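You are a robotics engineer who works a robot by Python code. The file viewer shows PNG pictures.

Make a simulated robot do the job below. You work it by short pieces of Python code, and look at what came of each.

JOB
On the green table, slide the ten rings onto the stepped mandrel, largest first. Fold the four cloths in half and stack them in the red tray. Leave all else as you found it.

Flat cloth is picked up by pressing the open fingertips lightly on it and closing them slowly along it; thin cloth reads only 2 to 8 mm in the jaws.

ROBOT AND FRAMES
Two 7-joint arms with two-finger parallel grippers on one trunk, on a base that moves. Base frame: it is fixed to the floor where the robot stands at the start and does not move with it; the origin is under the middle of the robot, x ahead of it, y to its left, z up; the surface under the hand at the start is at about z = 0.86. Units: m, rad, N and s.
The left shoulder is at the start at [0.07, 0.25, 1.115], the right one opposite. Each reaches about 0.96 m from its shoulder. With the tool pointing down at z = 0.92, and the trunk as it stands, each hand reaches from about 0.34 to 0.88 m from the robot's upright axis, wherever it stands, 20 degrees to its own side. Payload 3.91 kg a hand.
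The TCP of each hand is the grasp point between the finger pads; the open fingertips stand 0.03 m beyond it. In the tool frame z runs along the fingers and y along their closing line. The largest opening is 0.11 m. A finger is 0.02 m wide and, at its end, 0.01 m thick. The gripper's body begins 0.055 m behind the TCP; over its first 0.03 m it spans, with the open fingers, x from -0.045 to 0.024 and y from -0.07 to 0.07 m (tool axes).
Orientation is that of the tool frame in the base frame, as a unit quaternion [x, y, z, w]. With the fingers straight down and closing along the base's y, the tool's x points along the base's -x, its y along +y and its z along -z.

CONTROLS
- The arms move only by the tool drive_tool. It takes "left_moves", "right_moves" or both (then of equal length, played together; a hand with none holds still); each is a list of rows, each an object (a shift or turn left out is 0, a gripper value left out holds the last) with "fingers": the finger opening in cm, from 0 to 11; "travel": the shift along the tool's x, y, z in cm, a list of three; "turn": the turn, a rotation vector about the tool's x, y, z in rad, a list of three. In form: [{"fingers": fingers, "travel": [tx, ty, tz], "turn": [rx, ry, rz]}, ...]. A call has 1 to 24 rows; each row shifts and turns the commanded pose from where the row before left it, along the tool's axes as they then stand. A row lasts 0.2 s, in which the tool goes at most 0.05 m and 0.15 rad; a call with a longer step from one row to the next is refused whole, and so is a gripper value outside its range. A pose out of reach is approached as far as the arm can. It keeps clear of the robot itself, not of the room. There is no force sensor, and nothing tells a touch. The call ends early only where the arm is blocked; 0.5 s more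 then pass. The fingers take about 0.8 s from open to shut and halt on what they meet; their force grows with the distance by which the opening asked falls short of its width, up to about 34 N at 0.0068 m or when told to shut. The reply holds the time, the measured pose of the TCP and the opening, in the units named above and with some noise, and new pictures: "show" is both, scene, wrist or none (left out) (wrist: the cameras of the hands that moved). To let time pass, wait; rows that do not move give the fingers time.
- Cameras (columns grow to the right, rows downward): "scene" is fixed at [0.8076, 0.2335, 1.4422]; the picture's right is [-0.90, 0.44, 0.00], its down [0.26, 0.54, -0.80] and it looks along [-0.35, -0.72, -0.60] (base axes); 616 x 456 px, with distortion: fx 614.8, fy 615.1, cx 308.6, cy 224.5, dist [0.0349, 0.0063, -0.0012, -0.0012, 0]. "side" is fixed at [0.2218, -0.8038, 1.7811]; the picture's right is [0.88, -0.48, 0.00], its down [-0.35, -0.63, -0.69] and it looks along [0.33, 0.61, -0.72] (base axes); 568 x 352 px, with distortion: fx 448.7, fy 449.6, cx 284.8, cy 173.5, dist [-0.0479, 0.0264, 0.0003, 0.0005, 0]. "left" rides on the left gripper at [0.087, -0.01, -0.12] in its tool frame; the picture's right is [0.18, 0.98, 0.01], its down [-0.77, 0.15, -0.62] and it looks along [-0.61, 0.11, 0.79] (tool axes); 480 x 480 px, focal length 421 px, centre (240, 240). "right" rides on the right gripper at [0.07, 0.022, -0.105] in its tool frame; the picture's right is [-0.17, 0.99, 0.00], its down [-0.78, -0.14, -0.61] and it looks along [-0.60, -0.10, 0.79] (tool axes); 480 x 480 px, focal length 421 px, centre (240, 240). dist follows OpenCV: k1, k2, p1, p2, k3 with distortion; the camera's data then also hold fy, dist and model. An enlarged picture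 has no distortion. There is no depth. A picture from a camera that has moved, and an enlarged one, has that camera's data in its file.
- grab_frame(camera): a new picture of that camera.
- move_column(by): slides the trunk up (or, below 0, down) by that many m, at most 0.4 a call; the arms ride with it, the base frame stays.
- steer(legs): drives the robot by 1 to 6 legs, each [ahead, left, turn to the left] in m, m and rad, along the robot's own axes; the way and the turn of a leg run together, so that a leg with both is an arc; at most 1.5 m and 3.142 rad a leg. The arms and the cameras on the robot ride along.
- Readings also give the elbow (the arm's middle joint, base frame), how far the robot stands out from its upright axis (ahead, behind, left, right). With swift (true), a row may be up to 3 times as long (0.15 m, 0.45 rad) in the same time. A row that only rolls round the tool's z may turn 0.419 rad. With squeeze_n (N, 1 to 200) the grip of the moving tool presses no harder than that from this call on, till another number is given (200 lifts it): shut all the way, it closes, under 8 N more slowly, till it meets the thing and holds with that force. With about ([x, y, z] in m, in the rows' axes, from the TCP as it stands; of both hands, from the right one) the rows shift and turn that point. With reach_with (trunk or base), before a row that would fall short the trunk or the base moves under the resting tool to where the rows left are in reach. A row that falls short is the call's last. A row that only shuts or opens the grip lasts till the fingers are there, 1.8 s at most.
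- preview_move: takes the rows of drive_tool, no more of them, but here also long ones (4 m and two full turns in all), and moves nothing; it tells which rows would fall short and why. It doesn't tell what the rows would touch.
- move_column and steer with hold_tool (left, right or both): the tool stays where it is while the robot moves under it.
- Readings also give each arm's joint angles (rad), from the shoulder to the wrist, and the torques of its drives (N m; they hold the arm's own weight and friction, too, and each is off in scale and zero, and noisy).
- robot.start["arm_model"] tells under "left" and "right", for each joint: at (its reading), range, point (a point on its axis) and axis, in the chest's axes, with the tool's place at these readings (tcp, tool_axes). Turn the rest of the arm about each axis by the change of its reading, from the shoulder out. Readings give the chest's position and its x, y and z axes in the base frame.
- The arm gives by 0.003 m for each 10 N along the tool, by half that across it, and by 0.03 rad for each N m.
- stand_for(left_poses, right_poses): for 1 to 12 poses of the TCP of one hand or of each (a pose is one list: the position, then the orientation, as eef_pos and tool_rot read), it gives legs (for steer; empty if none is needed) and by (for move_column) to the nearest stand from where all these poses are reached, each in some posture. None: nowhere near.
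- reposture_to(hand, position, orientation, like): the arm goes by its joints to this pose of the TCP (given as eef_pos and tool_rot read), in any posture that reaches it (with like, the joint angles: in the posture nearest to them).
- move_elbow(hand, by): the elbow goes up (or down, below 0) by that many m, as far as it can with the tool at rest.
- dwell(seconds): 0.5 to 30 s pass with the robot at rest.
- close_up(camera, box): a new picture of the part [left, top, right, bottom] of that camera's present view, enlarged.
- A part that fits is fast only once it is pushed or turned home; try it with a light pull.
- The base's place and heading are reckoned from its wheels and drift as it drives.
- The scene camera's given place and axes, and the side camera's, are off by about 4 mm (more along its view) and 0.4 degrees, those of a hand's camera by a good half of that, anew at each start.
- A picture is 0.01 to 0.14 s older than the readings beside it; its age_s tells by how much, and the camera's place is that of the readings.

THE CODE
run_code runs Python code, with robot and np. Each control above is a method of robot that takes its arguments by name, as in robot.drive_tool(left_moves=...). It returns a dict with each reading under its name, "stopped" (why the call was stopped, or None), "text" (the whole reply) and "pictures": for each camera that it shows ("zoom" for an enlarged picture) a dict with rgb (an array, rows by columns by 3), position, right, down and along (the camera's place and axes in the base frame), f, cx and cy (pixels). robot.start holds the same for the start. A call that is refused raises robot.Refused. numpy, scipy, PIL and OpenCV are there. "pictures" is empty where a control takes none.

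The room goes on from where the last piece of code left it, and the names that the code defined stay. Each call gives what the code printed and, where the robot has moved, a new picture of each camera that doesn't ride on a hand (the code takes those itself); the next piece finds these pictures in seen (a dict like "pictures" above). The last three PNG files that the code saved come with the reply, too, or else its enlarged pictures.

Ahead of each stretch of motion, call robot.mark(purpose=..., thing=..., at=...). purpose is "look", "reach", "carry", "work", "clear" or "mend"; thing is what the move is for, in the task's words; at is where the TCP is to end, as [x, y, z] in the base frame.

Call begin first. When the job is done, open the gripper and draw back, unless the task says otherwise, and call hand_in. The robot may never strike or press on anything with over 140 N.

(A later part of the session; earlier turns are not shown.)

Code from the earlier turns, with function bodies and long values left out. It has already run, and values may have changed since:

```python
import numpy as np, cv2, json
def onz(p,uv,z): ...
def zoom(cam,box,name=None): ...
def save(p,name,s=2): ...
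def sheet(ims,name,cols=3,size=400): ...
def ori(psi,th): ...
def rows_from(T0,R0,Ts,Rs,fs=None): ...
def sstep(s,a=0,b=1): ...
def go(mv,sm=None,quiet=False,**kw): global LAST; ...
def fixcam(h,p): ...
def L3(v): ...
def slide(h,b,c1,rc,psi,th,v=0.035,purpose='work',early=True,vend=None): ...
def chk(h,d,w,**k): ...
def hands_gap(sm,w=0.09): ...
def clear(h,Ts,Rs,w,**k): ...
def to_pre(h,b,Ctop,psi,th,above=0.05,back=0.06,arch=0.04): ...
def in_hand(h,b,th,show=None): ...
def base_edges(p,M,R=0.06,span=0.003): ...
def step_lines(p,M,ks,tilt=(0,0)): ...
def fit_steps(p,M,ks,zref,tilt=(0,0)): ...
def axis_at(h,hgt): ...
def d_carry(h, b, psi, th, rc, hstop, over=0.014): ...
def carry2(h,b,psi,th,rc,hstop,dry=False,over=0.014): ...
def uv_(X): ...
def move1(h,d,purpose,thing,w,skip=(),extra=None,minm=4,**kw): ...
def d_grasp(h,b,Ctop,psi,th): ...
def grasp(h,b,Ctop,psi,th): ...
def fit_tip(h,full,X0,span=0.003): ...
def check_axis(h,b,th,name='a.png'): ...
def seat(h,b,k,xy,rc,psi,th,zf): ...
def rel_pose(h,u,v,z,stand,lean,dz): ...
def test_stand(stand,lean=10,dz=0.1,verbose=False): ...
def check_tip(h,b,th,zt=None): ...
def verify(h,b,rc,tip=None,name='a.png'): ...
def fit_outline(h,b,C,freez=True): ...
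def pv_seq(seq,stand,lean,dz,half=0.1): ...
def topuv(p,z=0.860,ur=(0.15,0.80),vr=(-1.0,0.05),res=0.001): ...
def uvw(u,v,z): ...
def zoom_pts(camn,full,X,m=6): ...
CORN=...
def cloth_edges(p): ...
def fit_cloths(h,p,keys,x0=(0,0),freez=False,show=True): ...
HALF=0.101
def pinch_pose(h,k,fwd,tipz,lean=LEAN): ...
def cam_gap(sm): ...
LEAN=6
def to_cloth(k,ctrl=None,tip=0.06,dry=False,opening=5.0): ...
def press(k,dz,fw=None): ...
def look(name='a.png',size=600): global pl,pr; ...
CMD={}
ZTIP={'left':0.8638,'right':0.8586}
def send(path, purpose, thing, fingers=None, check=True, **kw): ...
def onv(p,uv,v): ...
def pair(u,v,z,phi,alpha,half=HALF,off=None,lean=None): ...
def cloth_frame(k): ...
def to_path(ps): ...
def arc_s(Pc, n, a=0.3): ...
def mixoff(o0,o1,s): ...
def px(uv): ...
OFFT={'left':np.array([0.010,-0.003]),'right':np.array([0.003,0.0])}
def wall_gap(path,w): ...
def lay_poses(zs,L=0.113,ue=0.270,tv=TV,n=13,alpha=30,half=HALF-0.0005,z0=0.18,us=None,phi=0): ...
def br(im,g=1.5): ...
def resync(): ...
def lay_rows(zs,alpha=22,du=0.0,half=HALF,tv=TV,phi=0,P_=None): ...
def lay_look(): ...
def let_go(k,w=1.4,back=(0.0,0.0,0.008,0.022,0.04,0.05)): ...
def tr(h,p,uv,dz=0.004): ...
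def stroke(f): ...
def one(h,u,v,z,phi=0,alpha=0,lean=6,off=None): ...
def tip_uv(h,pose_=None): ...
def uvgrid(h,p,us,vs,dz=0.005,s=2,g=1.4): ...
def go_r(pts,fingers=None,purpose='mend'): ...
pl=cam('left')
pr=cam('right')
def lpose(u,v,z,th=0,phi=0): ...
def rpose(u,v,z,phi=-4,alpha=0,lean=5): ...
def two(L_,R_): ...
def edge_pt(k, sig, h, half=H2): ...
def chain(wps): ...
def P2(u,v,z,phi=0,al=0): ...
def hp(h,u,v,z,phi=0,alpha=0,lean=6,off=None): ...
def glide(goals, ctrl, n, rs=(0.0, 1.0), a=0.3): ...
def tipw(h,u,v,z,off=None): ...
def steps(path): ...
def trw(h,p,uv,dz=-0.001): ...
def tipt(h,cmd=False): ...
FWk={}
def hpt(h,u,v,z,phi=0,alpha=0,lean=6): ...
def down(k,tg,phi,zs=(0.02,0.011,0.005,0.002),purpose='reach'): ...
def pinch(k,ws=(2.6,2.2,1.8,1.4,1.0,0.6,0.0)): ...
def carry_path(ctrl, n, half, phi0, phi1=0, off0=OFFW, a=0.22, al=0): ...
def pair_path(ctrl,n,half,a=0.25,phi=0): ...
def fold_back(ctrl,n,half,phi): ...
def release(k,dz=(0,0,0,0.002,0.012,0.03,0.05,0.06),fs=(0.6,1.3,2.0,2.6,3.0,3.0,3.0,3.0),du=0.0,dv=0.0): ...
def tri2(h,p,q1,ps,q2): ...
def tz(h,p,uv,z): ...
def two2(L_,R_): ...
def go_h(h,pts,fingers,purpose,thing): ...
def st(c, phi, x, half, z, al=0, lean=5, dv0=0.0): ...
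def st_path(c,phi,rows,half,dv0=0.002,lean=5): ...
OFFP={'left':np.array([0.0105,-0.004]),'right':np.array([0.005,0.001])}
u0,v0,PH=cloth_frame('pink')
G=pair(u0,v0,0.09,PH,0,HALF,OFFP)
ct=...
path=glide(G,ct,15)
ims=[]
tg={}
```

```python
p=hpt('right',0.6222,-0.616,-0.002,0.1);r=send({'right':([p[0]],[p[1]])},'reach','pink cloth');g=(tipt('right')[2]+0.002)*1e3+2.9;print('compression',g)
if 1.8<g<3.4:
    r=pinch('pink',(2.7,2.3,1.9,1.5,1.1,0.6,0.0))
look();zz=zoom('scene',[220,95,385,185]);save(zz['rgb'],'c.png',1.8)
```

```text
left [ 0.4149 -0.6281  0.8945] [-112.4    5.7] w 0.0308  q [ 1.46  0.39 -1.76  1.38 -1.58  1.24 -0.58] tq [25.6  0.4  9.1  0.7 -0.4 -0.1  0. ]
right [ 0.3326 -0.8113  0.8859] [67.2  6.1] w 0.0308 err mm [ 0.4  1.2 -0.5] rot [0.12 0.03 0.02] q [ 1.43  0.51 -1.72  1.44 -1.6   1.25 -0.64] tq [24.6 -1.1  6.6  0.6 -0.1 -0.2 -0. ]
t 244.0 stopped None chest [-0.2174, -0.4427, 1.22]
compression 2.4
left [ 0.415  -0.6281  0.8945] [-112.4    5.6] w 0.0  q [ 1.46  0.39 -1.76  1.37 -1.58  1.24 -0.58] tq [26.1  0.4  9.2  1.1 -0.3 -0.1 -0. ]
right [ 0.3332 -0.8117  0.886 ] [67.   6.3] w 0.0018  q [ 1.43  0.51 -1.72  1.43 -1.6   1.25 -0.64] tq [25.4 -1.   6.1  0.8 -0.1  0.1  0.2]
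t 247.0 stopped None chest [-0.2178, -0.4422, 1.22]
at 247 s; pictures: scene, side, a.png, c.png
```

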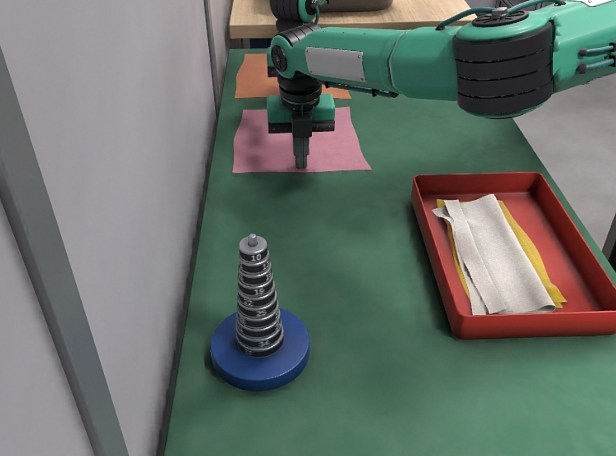

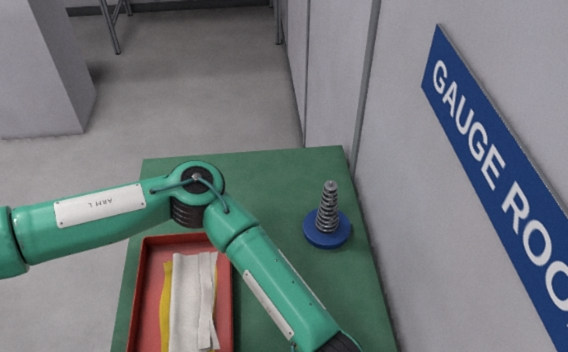

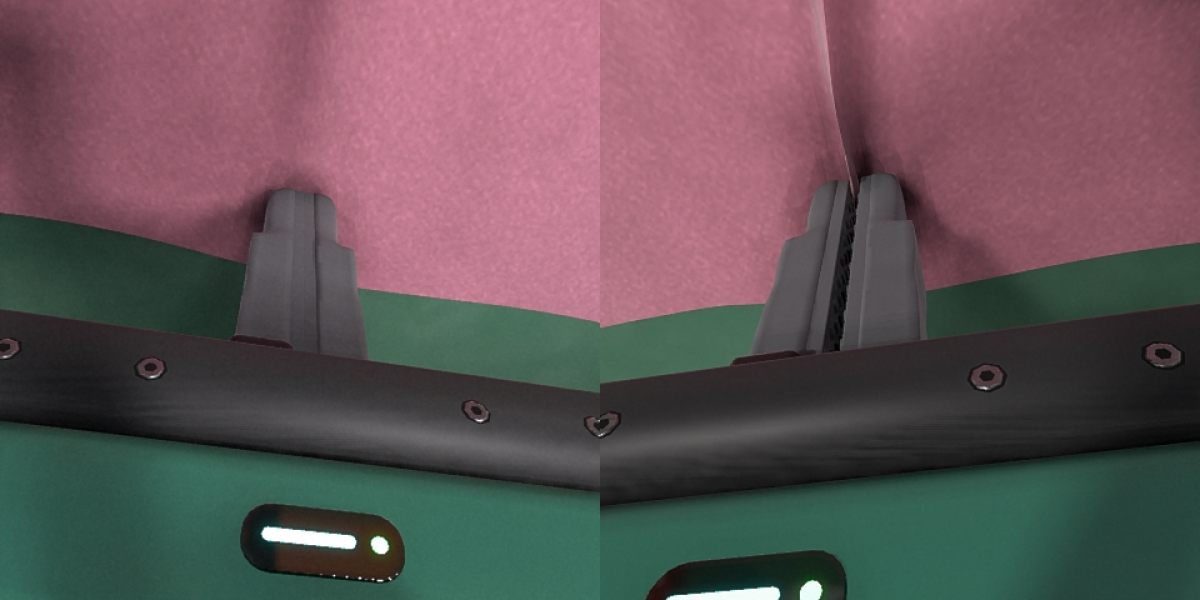

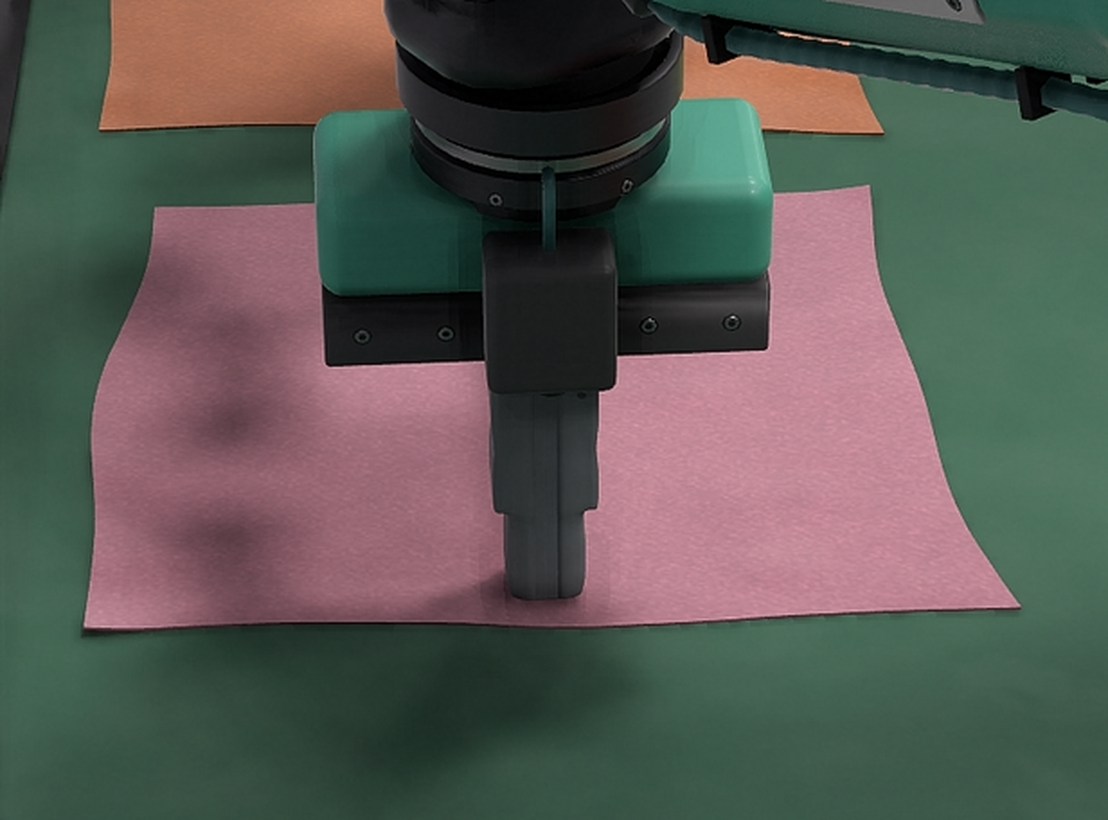

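```python
q=uv_(onz(zz,np.array([(84,629),(154,208),(870,185),(1020,606)])/1.8,0.860));print(q.round(4).tolist());print((q-CORN['pink']).round(4).tolist())
print(uv_(onz(zz,np.array([(545,627),(545,598)])/1.8,0.860)).round(4),tipt('left'),tipt('right'))
print(trw('left',pl,[(245,261),(362,289)]))
```

```text
[[0.7384, -0.3986], [0.7278, -0.6418], [0.5047, -0.6458], [0.4912, -0.3969]]
[[-0.0033, -0.0043], [-0.0159, -0.003], [0.0125, -0.0035], [0.001, -0.0041]]
[[ 0.6174 -0.3932]
 [ 0.6167 -0.4075]] [ 0.6269 -0.42    0.0008] [ 0.6226 -0.6148 -0.0024]
[[0.6417, -0.4015], [0.6, -0.3981]]
at 247 s; pictures: none, as the robot has not moved
```

```python
seq=[(0.005,0),(0.008,1.5),(0.008,3.0),(0.006,4.2),(0.002,4.2),(-0.0005,4.2)]
ps=[hpt('left',0.624,-0.4205,z,0.1) for z,w in seq];r=send({'left':([p[0] for p in ps],[p[1] for p in ps])},'mend','pink cloth',fingers=[q[1] for q in seq]);print(tipt('left'))
r=go({'left_moves':[{'fingers':w} for w in(3.8,3.4,3.0,2.6,2.2,1.8,1.3,0.7,0)]})
look();zz=zoom('scene',[220,95,385,185]);save(zz['rgb'],'c.png',1.8)
```

```text
left [ 0.4143 -0.6277  0.8946] [-112.4    5.8] w 0.0425 err mm [ 1.9 -0.4  1.5] rot [ 0.11 -0.13  0.44] q [ 1.46  0.39 -1.75  1.38 -1.58  1.24 -0.58] tq [25.3  0.6  9.5  1.3 -0.4 -0.2  0. ]
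right [ 0.3332 -0.8117  0.886 ] [67.   6.2] w 0.0018  q [ 1.43  0.51 -1.72  1.43 -1.6   1.25 -0.64] tq [23.9 -1.1  5.9  0.8 -0.1 -0.   0. ]
t 248.4 stopped None chest [-0.2176, -0.4423, 1.22]
[ 0.626  -0.4201  0.001 ]
left [ 0.4145 -0.6285  0.8944] [-112.4    5.8] w 0.0022  q [ 1.46  0.39 -1.75  1.38 -1.58  1.24 -0.58] tq [26.3  1.4  8.9  1.1 -0.5 -0.   0.1]
right [ 0.3333 -0.8117  0.886 ] [67.   6.3] w 0.0018  q [ 1.43  0.51 -1.72  1.43 -1.6   1.25 -0.64] tq [25.6 -0.6  6.4  1.1 -0.1 -0.   0. ]
t 252.2 stopped None chest [-0.2179, -0.4423, 1.2199]
at 252 s; pictures: scene, side, a.png, c.png
```

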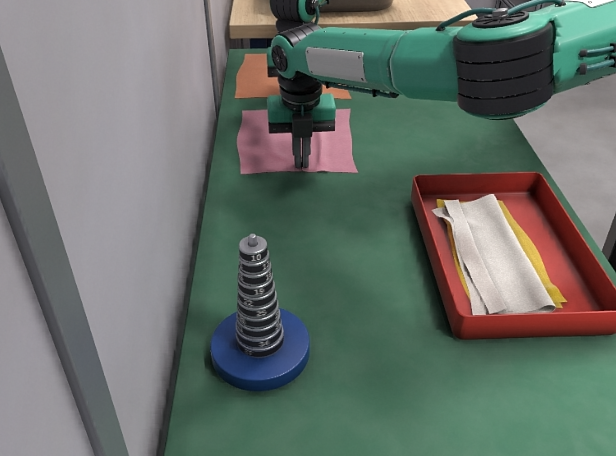

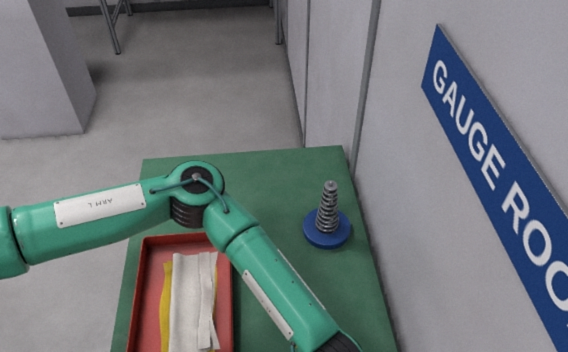

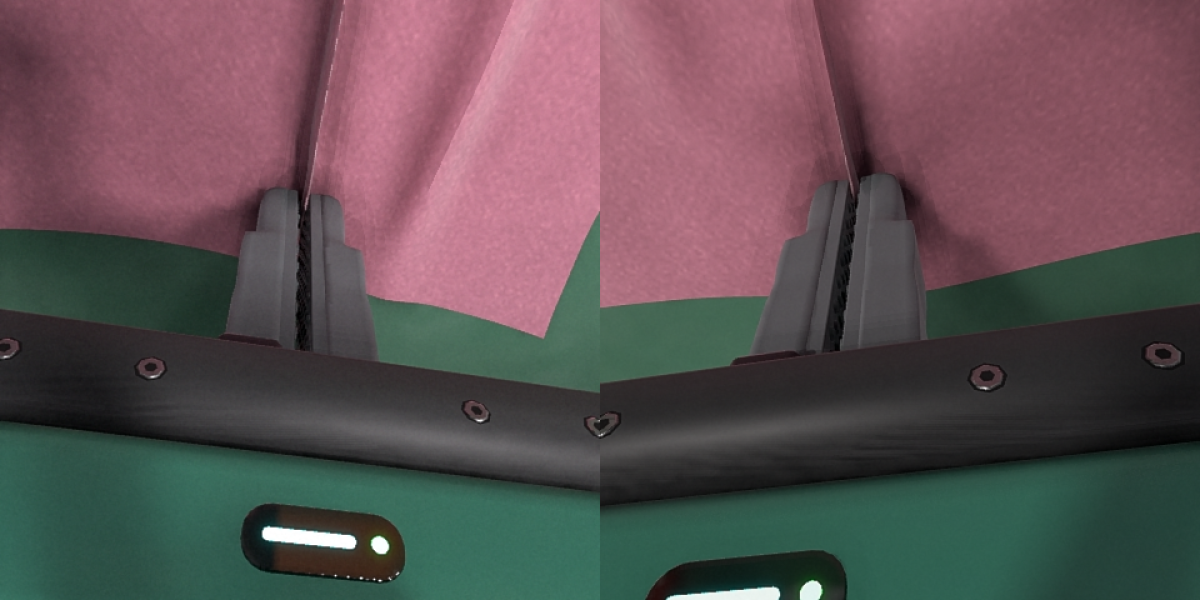

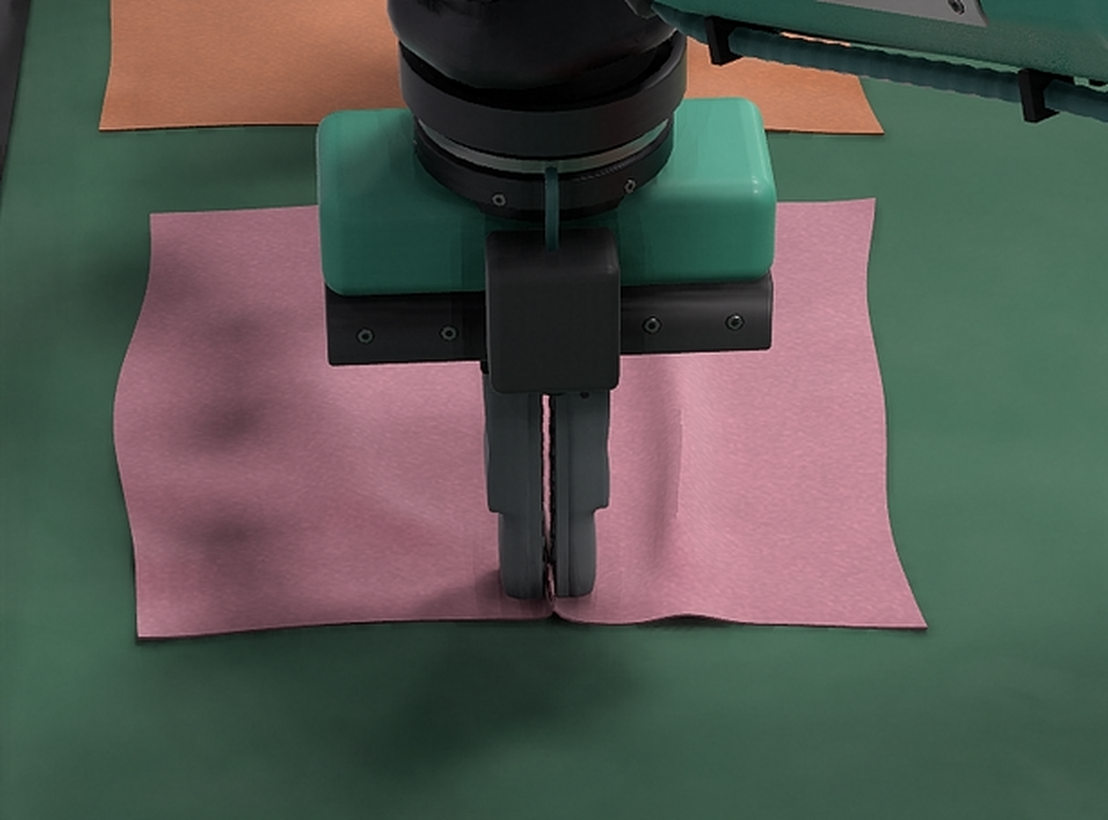

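```python
q=uv_(onz(zz,np.array([(137,637),(150,213),(875,198),(927,627),(552,618)])/1.8,0.860));print(q.round(4).tolist())
print('left far %.4f near %.4f'%(q[0,0]-q[4,0],q[4,0]-q[3,0]),'right far %.4f near %.4f'%(q[1,0]-0.6182,0.6182-q[2,0]))
```

```text
[[0.7244, -0.3939], [0.729, -0.6385], [0.5041, -0.6368], [0.517, -0.3878], [0.6153, -0.3975]]
left far 0.1091 near 0.0983 right far 0.1108 near 0.1141
at 252 s; pictures: none, as the robot has not moved
```

```python
OFFP={'left':np.array([0.0095,-0.0045]),'right':np.array([0.0044,0.0017])}
TV2=-0.148;HP=0.0992
ctrl=[[0.616,-0.517,0],[0.616,-0.517,0.17],[0.63,-0.53,0.25],[0.50,-0.33,0.20],[0.30,TV2-0.02,0.215],[0.26,TV2,0.21],[0.258,TV2,0.152]]
path,Q=carry_path(ctrl,24,HP,0.1,off0=OFFP);print(Q.round(3)[3:].tolist(),steps(path),cam_gap(path).min(),wall_gap(path,0.002))
print(robot.preview_move(**{h+'_moves':rows_from(*CMD[h],*path[h]) for h in path})['text'])
```

```text
[[0.616, -0.517, 0.065], [0.615, -0.514, 0.097], [0.61, -0.506, 0.131], [0.599, -0.491, 0.16], [0.581, -0.468, 0.181], [0.561, -0.442, 0.193], [0.539, -0.416, 0.201], [0.516, -0.39, 0.205], [0.492, -0.364, 0.208], [0.468, -0.338, 0.21], [0.444, -0.312, 0.21], [0.419, -0.287, 0.21], [0.394, -0.263, 0.209], [0.369, -0.238, 0.207], [0.343, -0.215, 0.205], [0.316, -0.192, 0.201], [0.291, -0.171, 0.195], [0.272, -0.157, 0.185], [0.261, -0.15, 0.17], [0.258, -0.148, 0.158], [0.258, -0.148, 0.152]] {'left': (np.float64(0.035), 0.0), 'right': (np.float64(0.036), 0.0)} 0.062 {'left': 'wall 108 low 7 mandrel 249', 'right': 'wall 108 low 5 mandrel 396'}
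every row is in reach
at 252 s; pictures: scene, side
```

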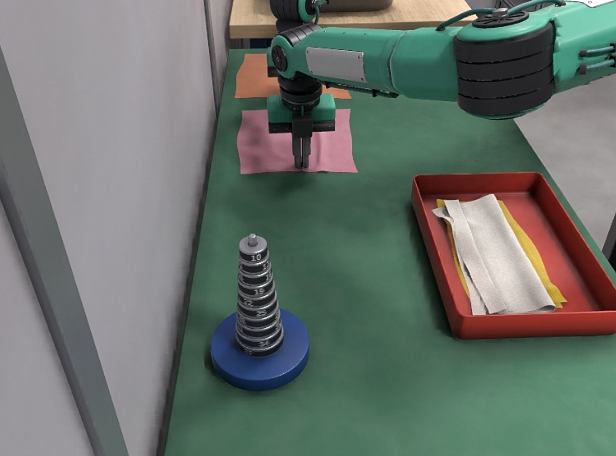

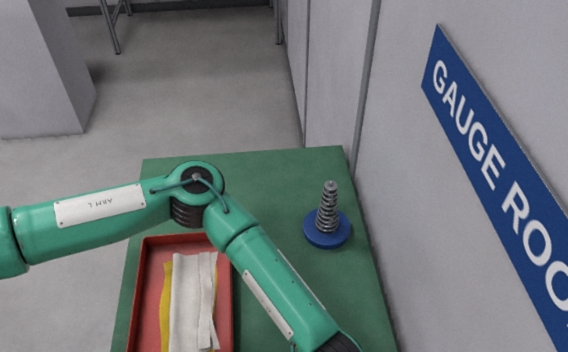

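```python
ctrl=[[0.616,-0.517,0],[0.616,-0.517,0.17],[0.63,-0.53,0.25],[0.50,-0.33,0.20],[0.305,TV2-0.02,0.21],[0.267,TV2,0.205],[0.265,TV2,0.155]]
path,Q=carry_path(ctrl,24,HP,0.1,off0=OFFP)
r=send(path,'carry','pink cloth');look();zs=zoom('side',[100,220,240,352]);zz=zoom('scene',[420,80,615,335]);sheet([zs['rgb'],zz['rgb']],'c.png',cols=2,size=750)
```

```text
left [ 0.235  -0.1535  1.0485] [-112.4    5.7] w 0.0022 err mm [ 0.6 -1.7 -0.1] rot [ 0.27 -0.17  0.54] q [ 1.78  1.83 -1.67  2.4  -1.45  1.63 -0.98] tq [ 3.6 -3.1  8.6  0.1 -0.2  0.   0.1]
right [ 0.1505 -0.3347  1.0427] [67.   6.3] w 0.0018 err mm [ 1.   0.2 -0.7] rot [ 0.45  0.39 -0.11] q [ 1.74 -0.28 -1.63  1.76 -1.47  1.33  0.47] tq [20.1  2.1  9.2 -1.  -0.1  0.   0. ]
t 258.1 stopped None chest [-0.2181, -0.4386, 1.2166]
at 258 s; pictures: scene, side, a.png, c.png
```

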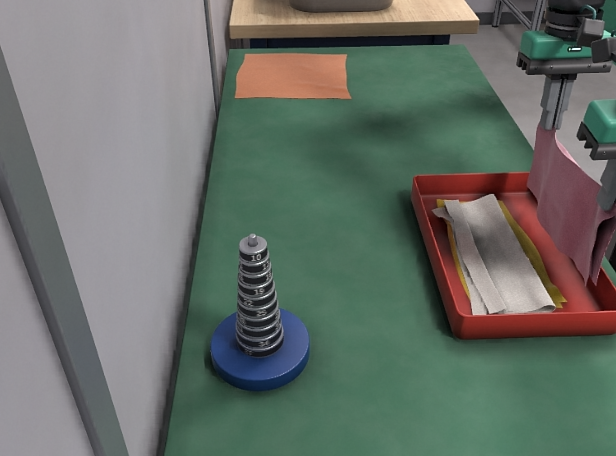

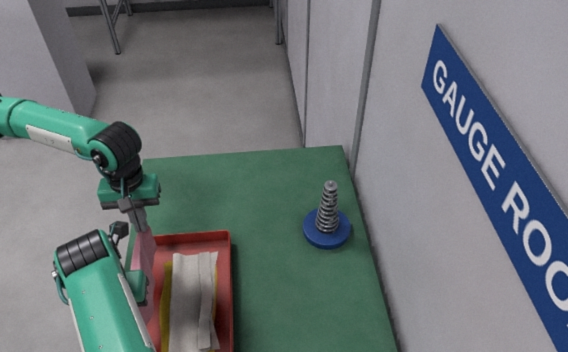

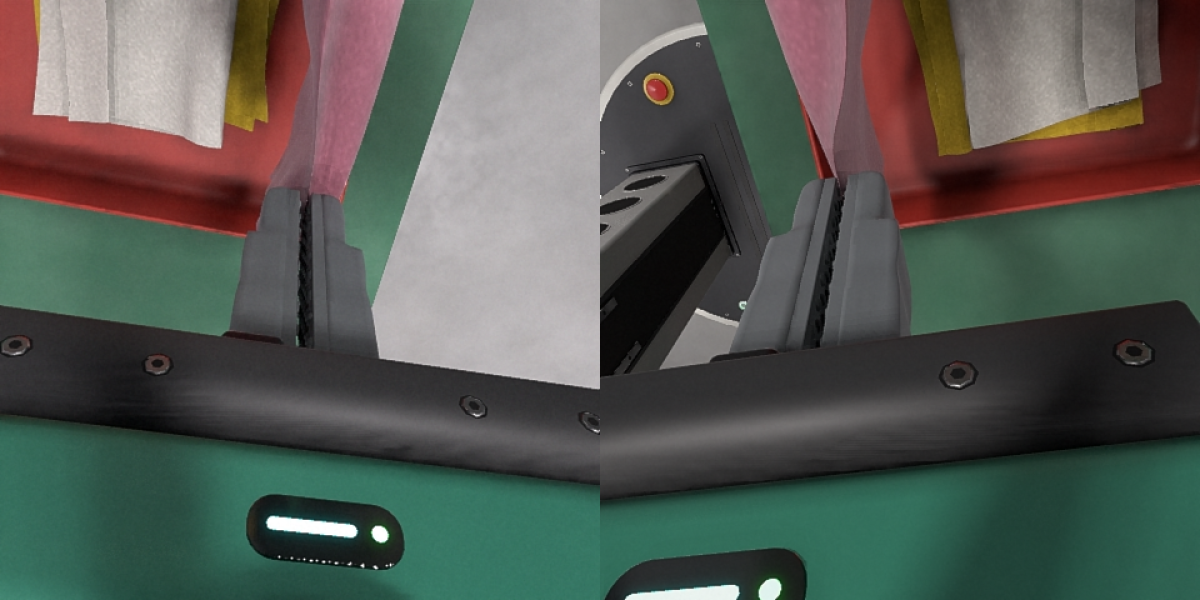

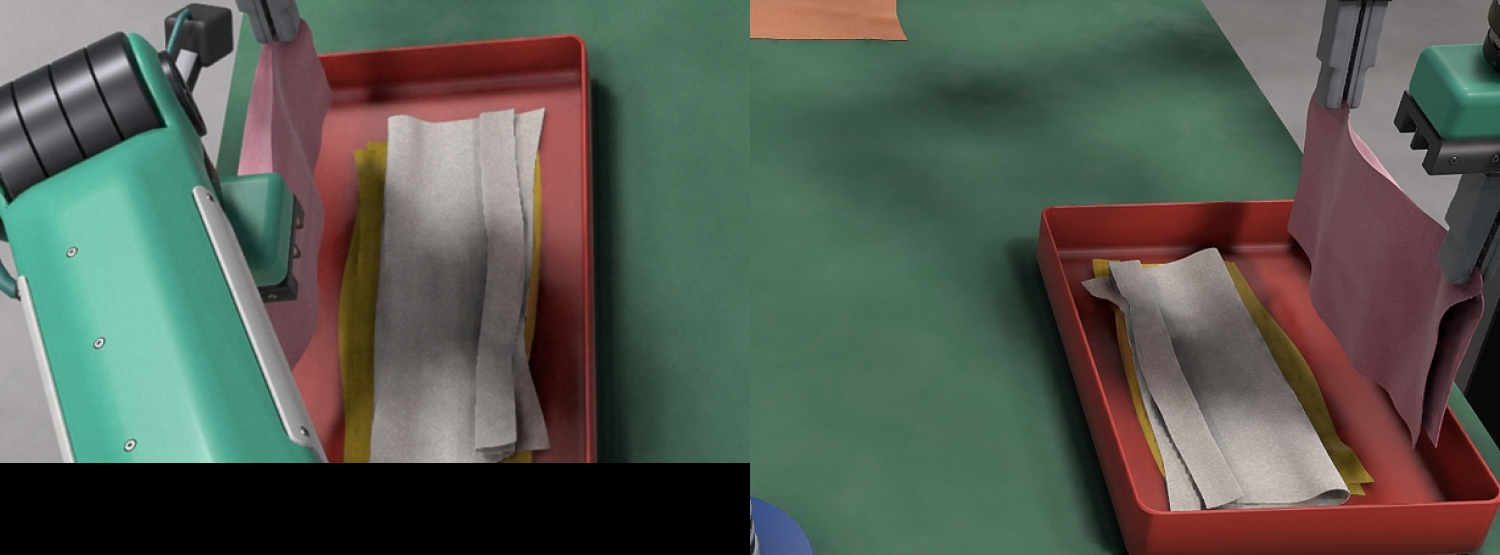

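```python
LP=[(0.267,0.146),(0.272,0.132),(0.280,0.119),(0.295,0.108),(0.315,0.097),(0.338,0.082),(0.36,0.066),(0.377,0.051),(0.387,0.039),(0.392,0.031),(0.393,0.028)]
ps=[pair(u,TV2,z,0,32*float(sstep((u-0.268)/0.125))*(0.85+0.15*(i>=9)+0.08*(i==8)),HP,OFFT) for i,(u,z) in enumerate(LP)];path=to_path(ps)
print(steps(path),wall_gap(path,0.002),wall_gap(path,0.014),cam_gap(path).min())
r=send(path,'carry','pink cloth');look();zs=zoom('side',[140,240,240,352]);zz=zoom('scene',[420,160,600,335]);sheet([zs['rgb'],zz['rgb']],'c.png',cols=2,size=750)
```

```text
{'left': (np.float64(0.031), 0.129), 'right': (np.float64(0.031), 0.129)} {'left': 'wall 15 low 23 mandrel 81', 'right': 'wall 15 low 23 mandrel 225'} {'left': 'wall 9 low 20 mandrel 81', 'right': 'wall 9 low 20 mandrel 225'} 0.065
left [ 0.3676 -0.2087  0.9172] [-112.5    6.9] w 0.0022 err mm [ 0.7 -0.9  0.1] rot [ 0.09 -0.17  0.28] q [ 1.56  1.18 -1.92  1.69 -1.26  1.66 -1.07] tq [17.2  1.  10.3  0.4 -0.1  0.4 -0. ]
right [ 0.2817 -0.3901  0.9106] [67.3  7.4] w 0.0018 err mm [-0.2  0.8 -1.3] rot [ 0.27 -0.01  0.05] q [ 1.34 -0.24 -1.67  1.09 -1.18  1.46 -0.26] tq [26.5 -4.6  7.6  1.6  0.4  0.3  0. ]
t 261.0 stopped None chest [-0.2168, -0.4394, 1.2165]
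at 261 s; pictures: scene, side, a.png, c.png
```

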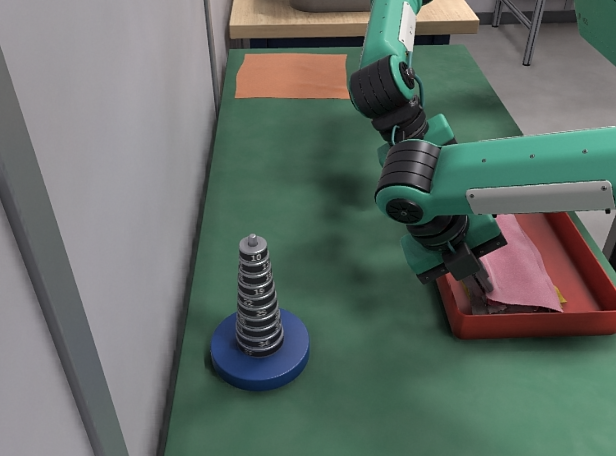

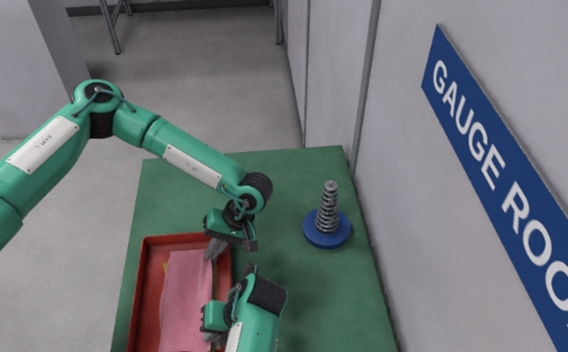

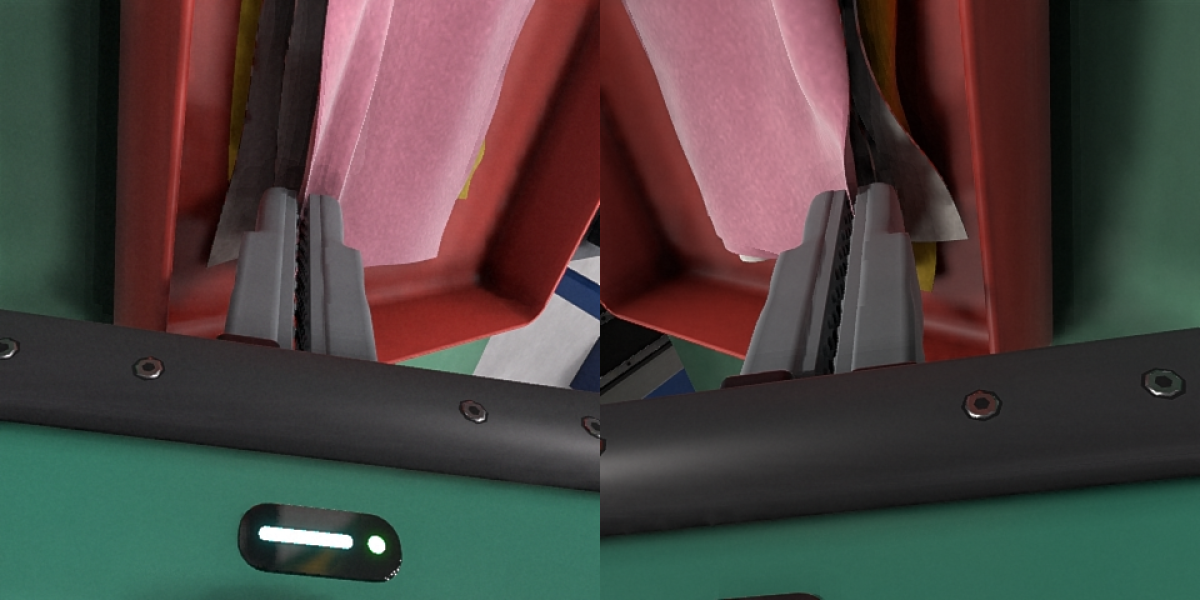

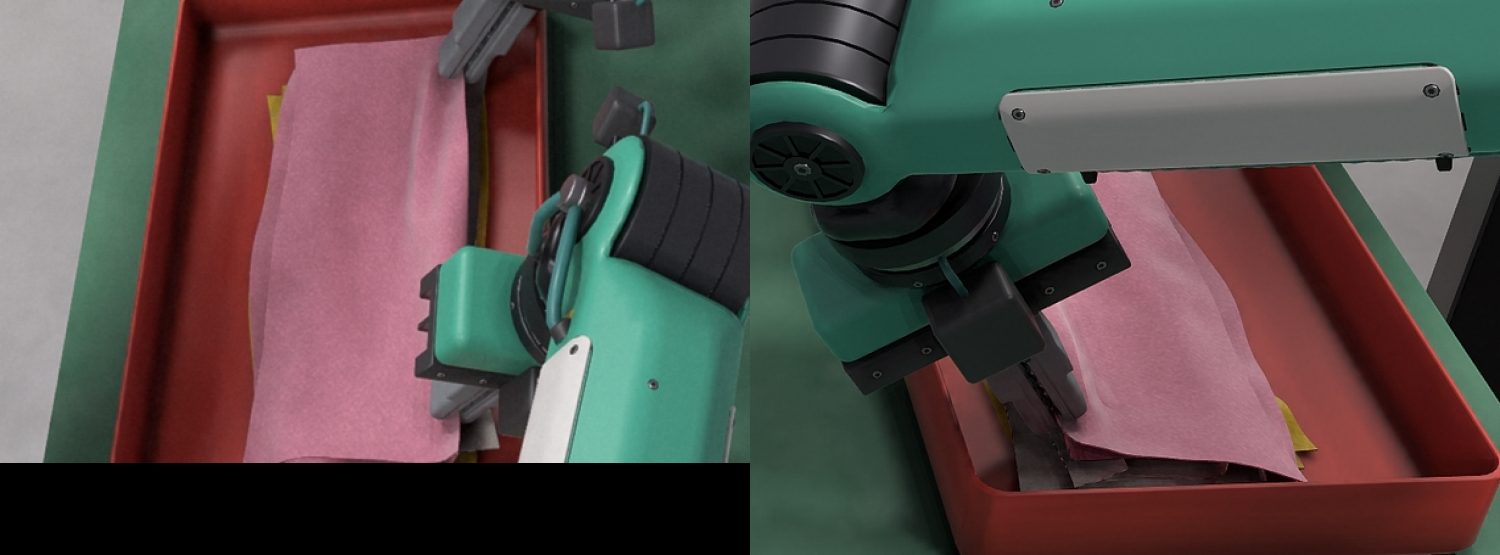

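```python
c=zoom('scene',[475,262,580,325]);d=zoom('side',[140,318,205,352]);e=zoom('side',[150,240,215,285]);b=fixcam('right',zoom('right',[40,120,200,280]))
sheet([br(c['rgb'],1.3),d['rgb'],e['rgb'],b['rgb']],'a.png',cols=2,size=750)
```

```text
at 261 s; pictures: a.png
```

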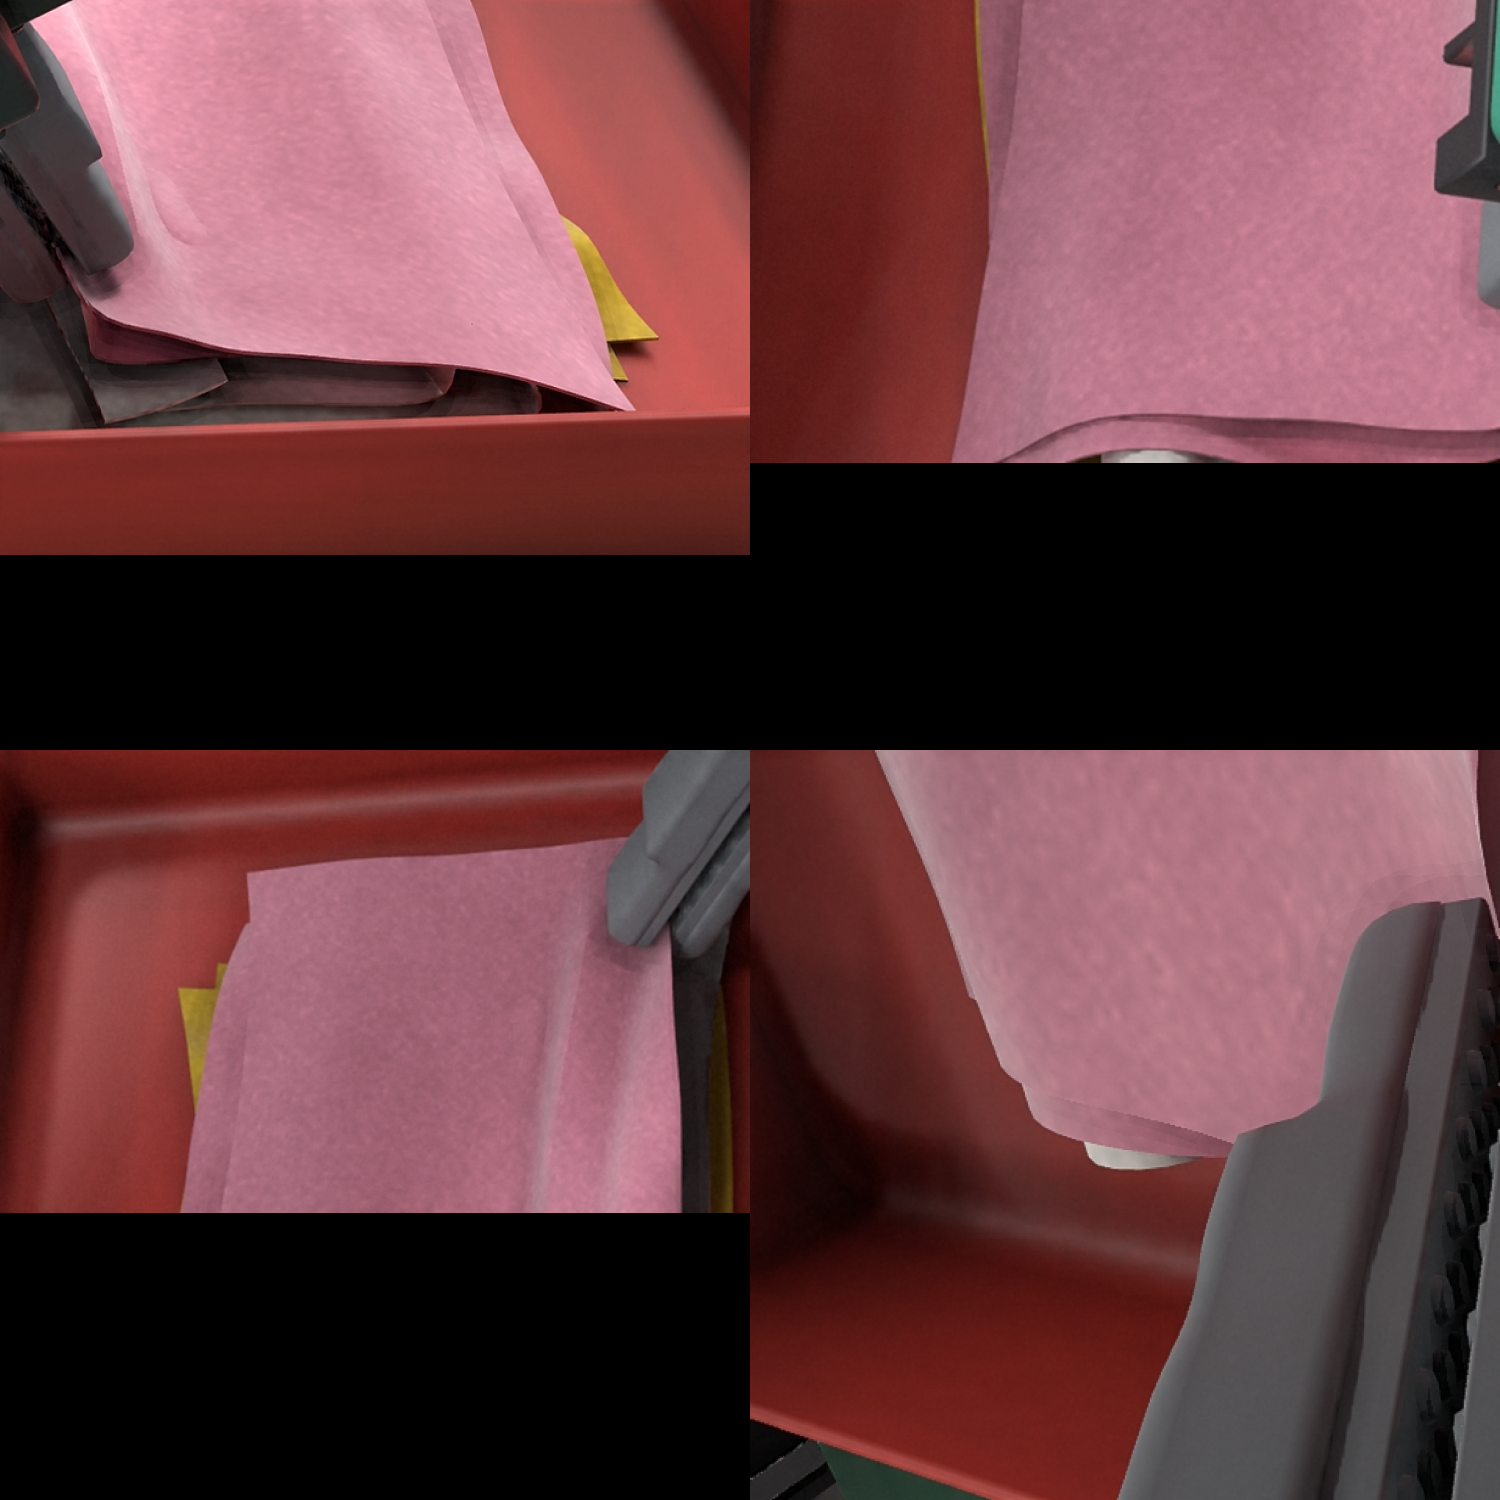

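```python
r=let_go('pink');look();zs=zoom('side',[140,240,240,352]);zz=zoom('scene',[420,160,600,335]);sheet([zs['rgb'],zz['rgb']],'c.png',cols=2,size=750)
```

```text
{'left': 'wall 9 low 20 mandrel 72', 'right': 'wall 9 low 20 mandrel 212'}
left [ 0.3942 -0.2141  0.959 ] [-112.5    6.9] w 0.0141 err mm [ 1.  -0.9 -0.3] rot [ 0.09 -0.17  0.28] q [ 1.62  1.16 -1.87  1.63 -1.23  1.76 -1.08] tq [18.6 -0.4 10.4  0.8  0.   0.5  0. ]
right [ 0.3047 -0.4052  0.9526] [67.1  7.3] w 0.0139 err mm [ 0.5  0.7 -1.5] rot [ 0.14 -0.05 -0.09] q [ 1.4  -0.24 -1.62  1.05 -1.14  1.53 -0.28] tq [27.2 -3.9  7.8  1.7  0.5  0.2  0. ]
t 263.0 stopped None chest [-0.2165, -0.4395, 1.2165]
at 263 s; pictures: scene, side, a.png, c.png
```

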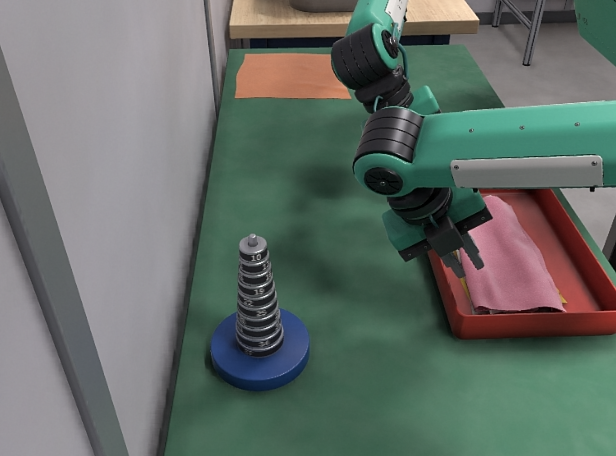

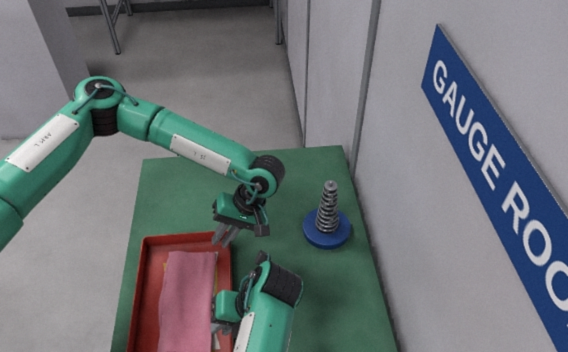

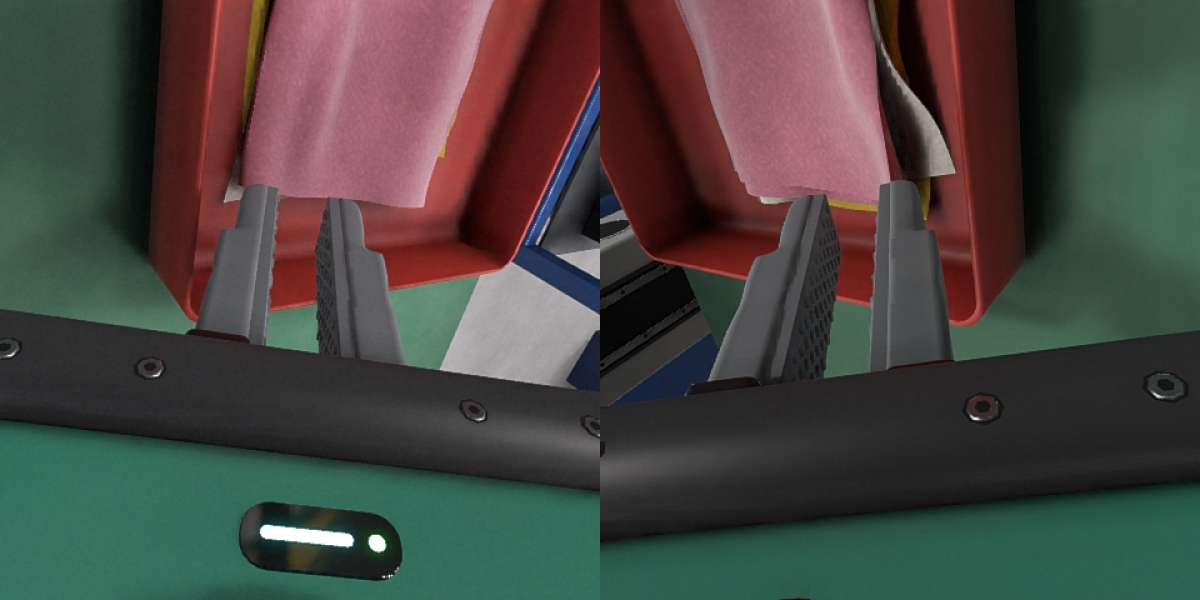

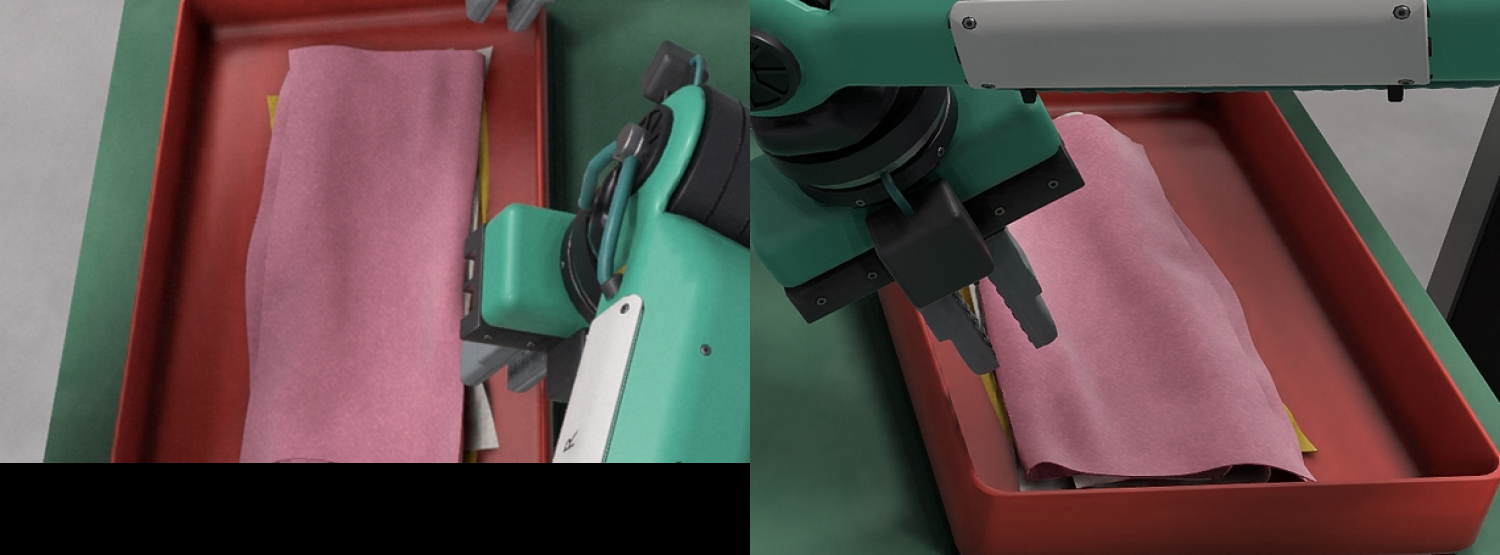

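```python
OFFO={'left':np.array([0.010,-0.007]),'right':np.array([0.005,0.0])}
u0,v0,PH=cloth_frame('orange');G=pair(u0-0.002,v0,0.085,PH,0,HALF,OFFO)
ct={'left':[tipw('left',0.45,-0.12,0.12),tipw('left',0.60,-0.66,0.13)],'right':[tipw('right',0.45,-0.32,0.12),tipw('right',0.59,-0.862,0.13)]}
path=glide(G,ct,21,(0.0,0.7),a=0.25);print(steps(path),wall_gap(path,0.04),hands_gap(path,0.04),cam_gap(path).min())
fs=[1.4]*3+list(np.linspace(1.85,4.0,6))+[4.0]*12
r=send(path,'reach','orange cloth',fingers=fs);look()
ims=[];tg={}
for h,p in(('left',pl),('right',pr)):
    FWk[h],x,im=fit_cloths(h,p,['orange'],OFFO[h],freez=True);ims.append(im)
    T,psi=pinch_pose(h,'orange',FWk[h],0.86);tip=uv_(T+0.03*ori(psi,LEAN)[:,2])[0];err=tipt(h)-tipt(h,1);print(h,tip.round(4),round(psi,1),err)
sheet(ims,'a.png',cols=2,size=700)
```

```text
{'left': (np.float64(0.043), 0.044), 'right': (np.float64(0.042), 0.044)} {'left': 'wall 14 low 60 mandrel 79', 'right': 'wall 14 low 60 mandrel 217'} 0.023 0.065
left [ 0.3051 -0.9068  0.9764] [-116.4    5.7] w 0.0405 err mm [ 3.9 -1.1 -2.2] rot [ 0.3  -0.15  0.12] q [ 1.54 -0.38 -1.74  0.59 -1.39  1.38 -0.69] tq [27.9 -0.2  6.7 -0.5 -0.3 -0.   0. ]
right [ 0.2075 -1.0831  0.9692] [63.3  6.4] w 0.0398 err mm [ 1.3  0.5 -4.2] rot [ 0.43  0.07 -0.13] q [ 1.54  1.02 -1.68  1.45 -1.47  1.39 -1.09] tq [23.7 -1.   9.3  0.5  0.   0.1  0. ]
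t 268.4 stopped None chest [-0.218, -0.4451, 1.2197]
left ['orange'] offset mm [ 8.8 -6.3] turn deg -0.78 dz mm 1.6 n 974 med 0.30
left [ 0.6319 -0.7202] -117.3 [ 0.004   0.0007 -0.0023]
right ['orange'] offset mm [ 6.5 -2.3] turn deg -0.39 dz mm 0.4 n 749 med 0.29
right [ 0.6147 -0.9165] 63.1 [ 0.0009  0.0011 -0.0042]
at 268 s; pictures: scene, side, a.png
```

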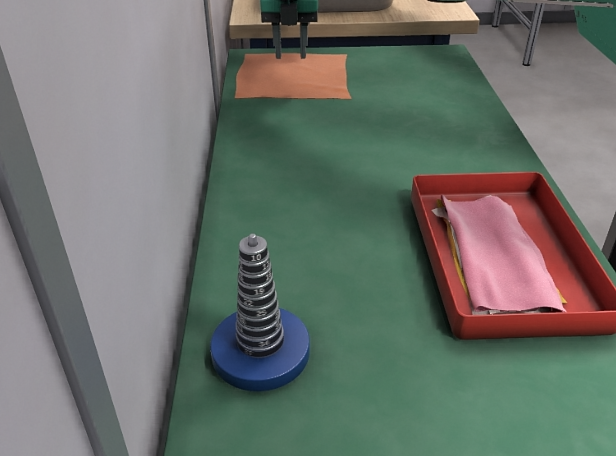

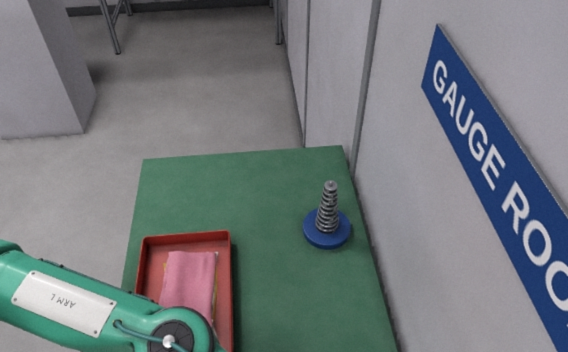

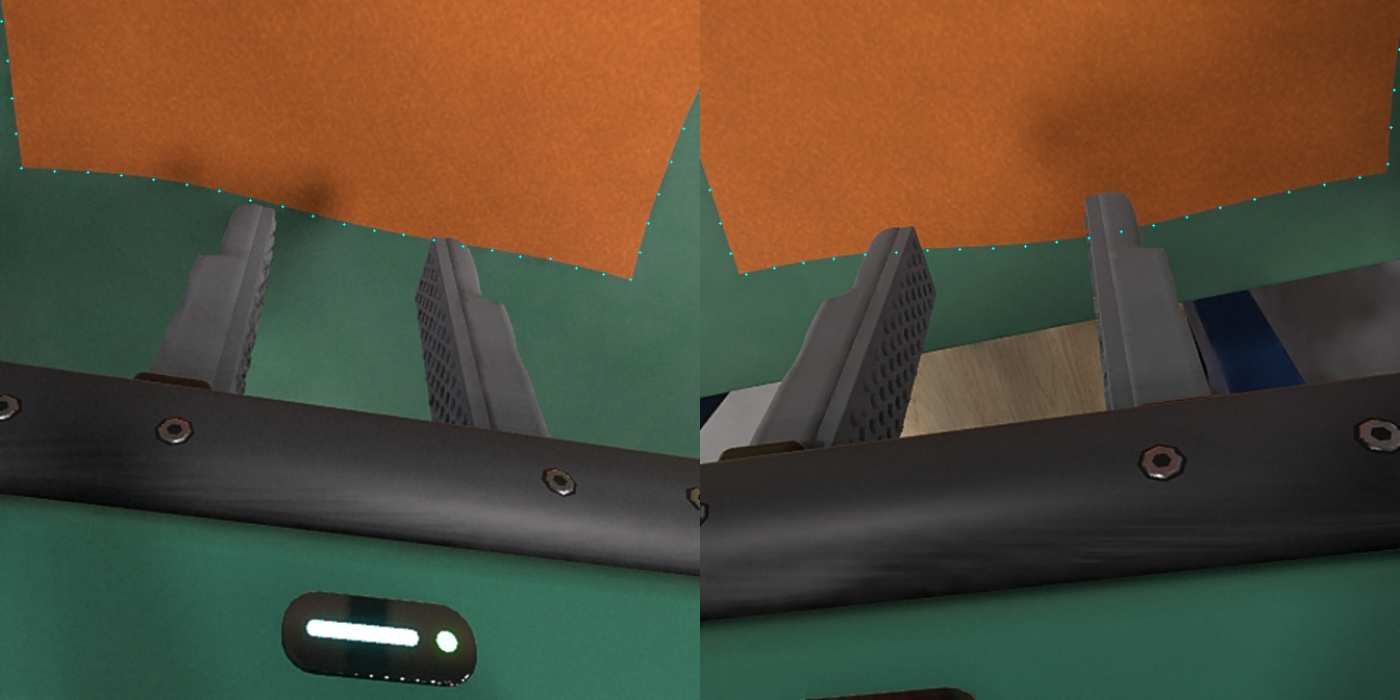

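```python
r=down('orange',{'left':(0.6284,-0.7207,0.0008),'right':(0.6142,-0.9176,-0.0005)},-4.2,zs=(0.076,0.055,0.035,0.019,0.009,0.004,0.0015));look()
```

```text
Traceback (most recent call last):
  File "code166", line 2, in <module>
    r=down('orange',{'left':(0.6284,-0.7207,0.0008),'right':(0.6142,-0.9176,-0.0005)},-4.2,zs=(0.076,0.055,0.035,0.019,0.009,0.004,0.0015));look()
  File "code114", line 8, in down
    r=send(path,purpose,k+' cloth');print({h:(tipt(h).tolist(),'give %.1f'%((tipt(h)[2]-tg[h][2])*1e3)) for h in tg});return r
  File "code75", line 13, in send
    pv=robot.preview_move(**mv)['text'];assert 'every row is in reach' in pv,pv
                                               ^^^^^^^^^^^^^^^^^^^^^^^^^^^^^
AssertionError: left hand would fall short: row 5 (row 5: joint 2 at its end (1 is at the shoulder); short by 0.008 m and 0.0 rad; the last pose is in reach with the trunk moved by -0.05 m; with reach_with the robot looks for a place from which the rows are in reach)
at 268 s; pictures: scene, side
```

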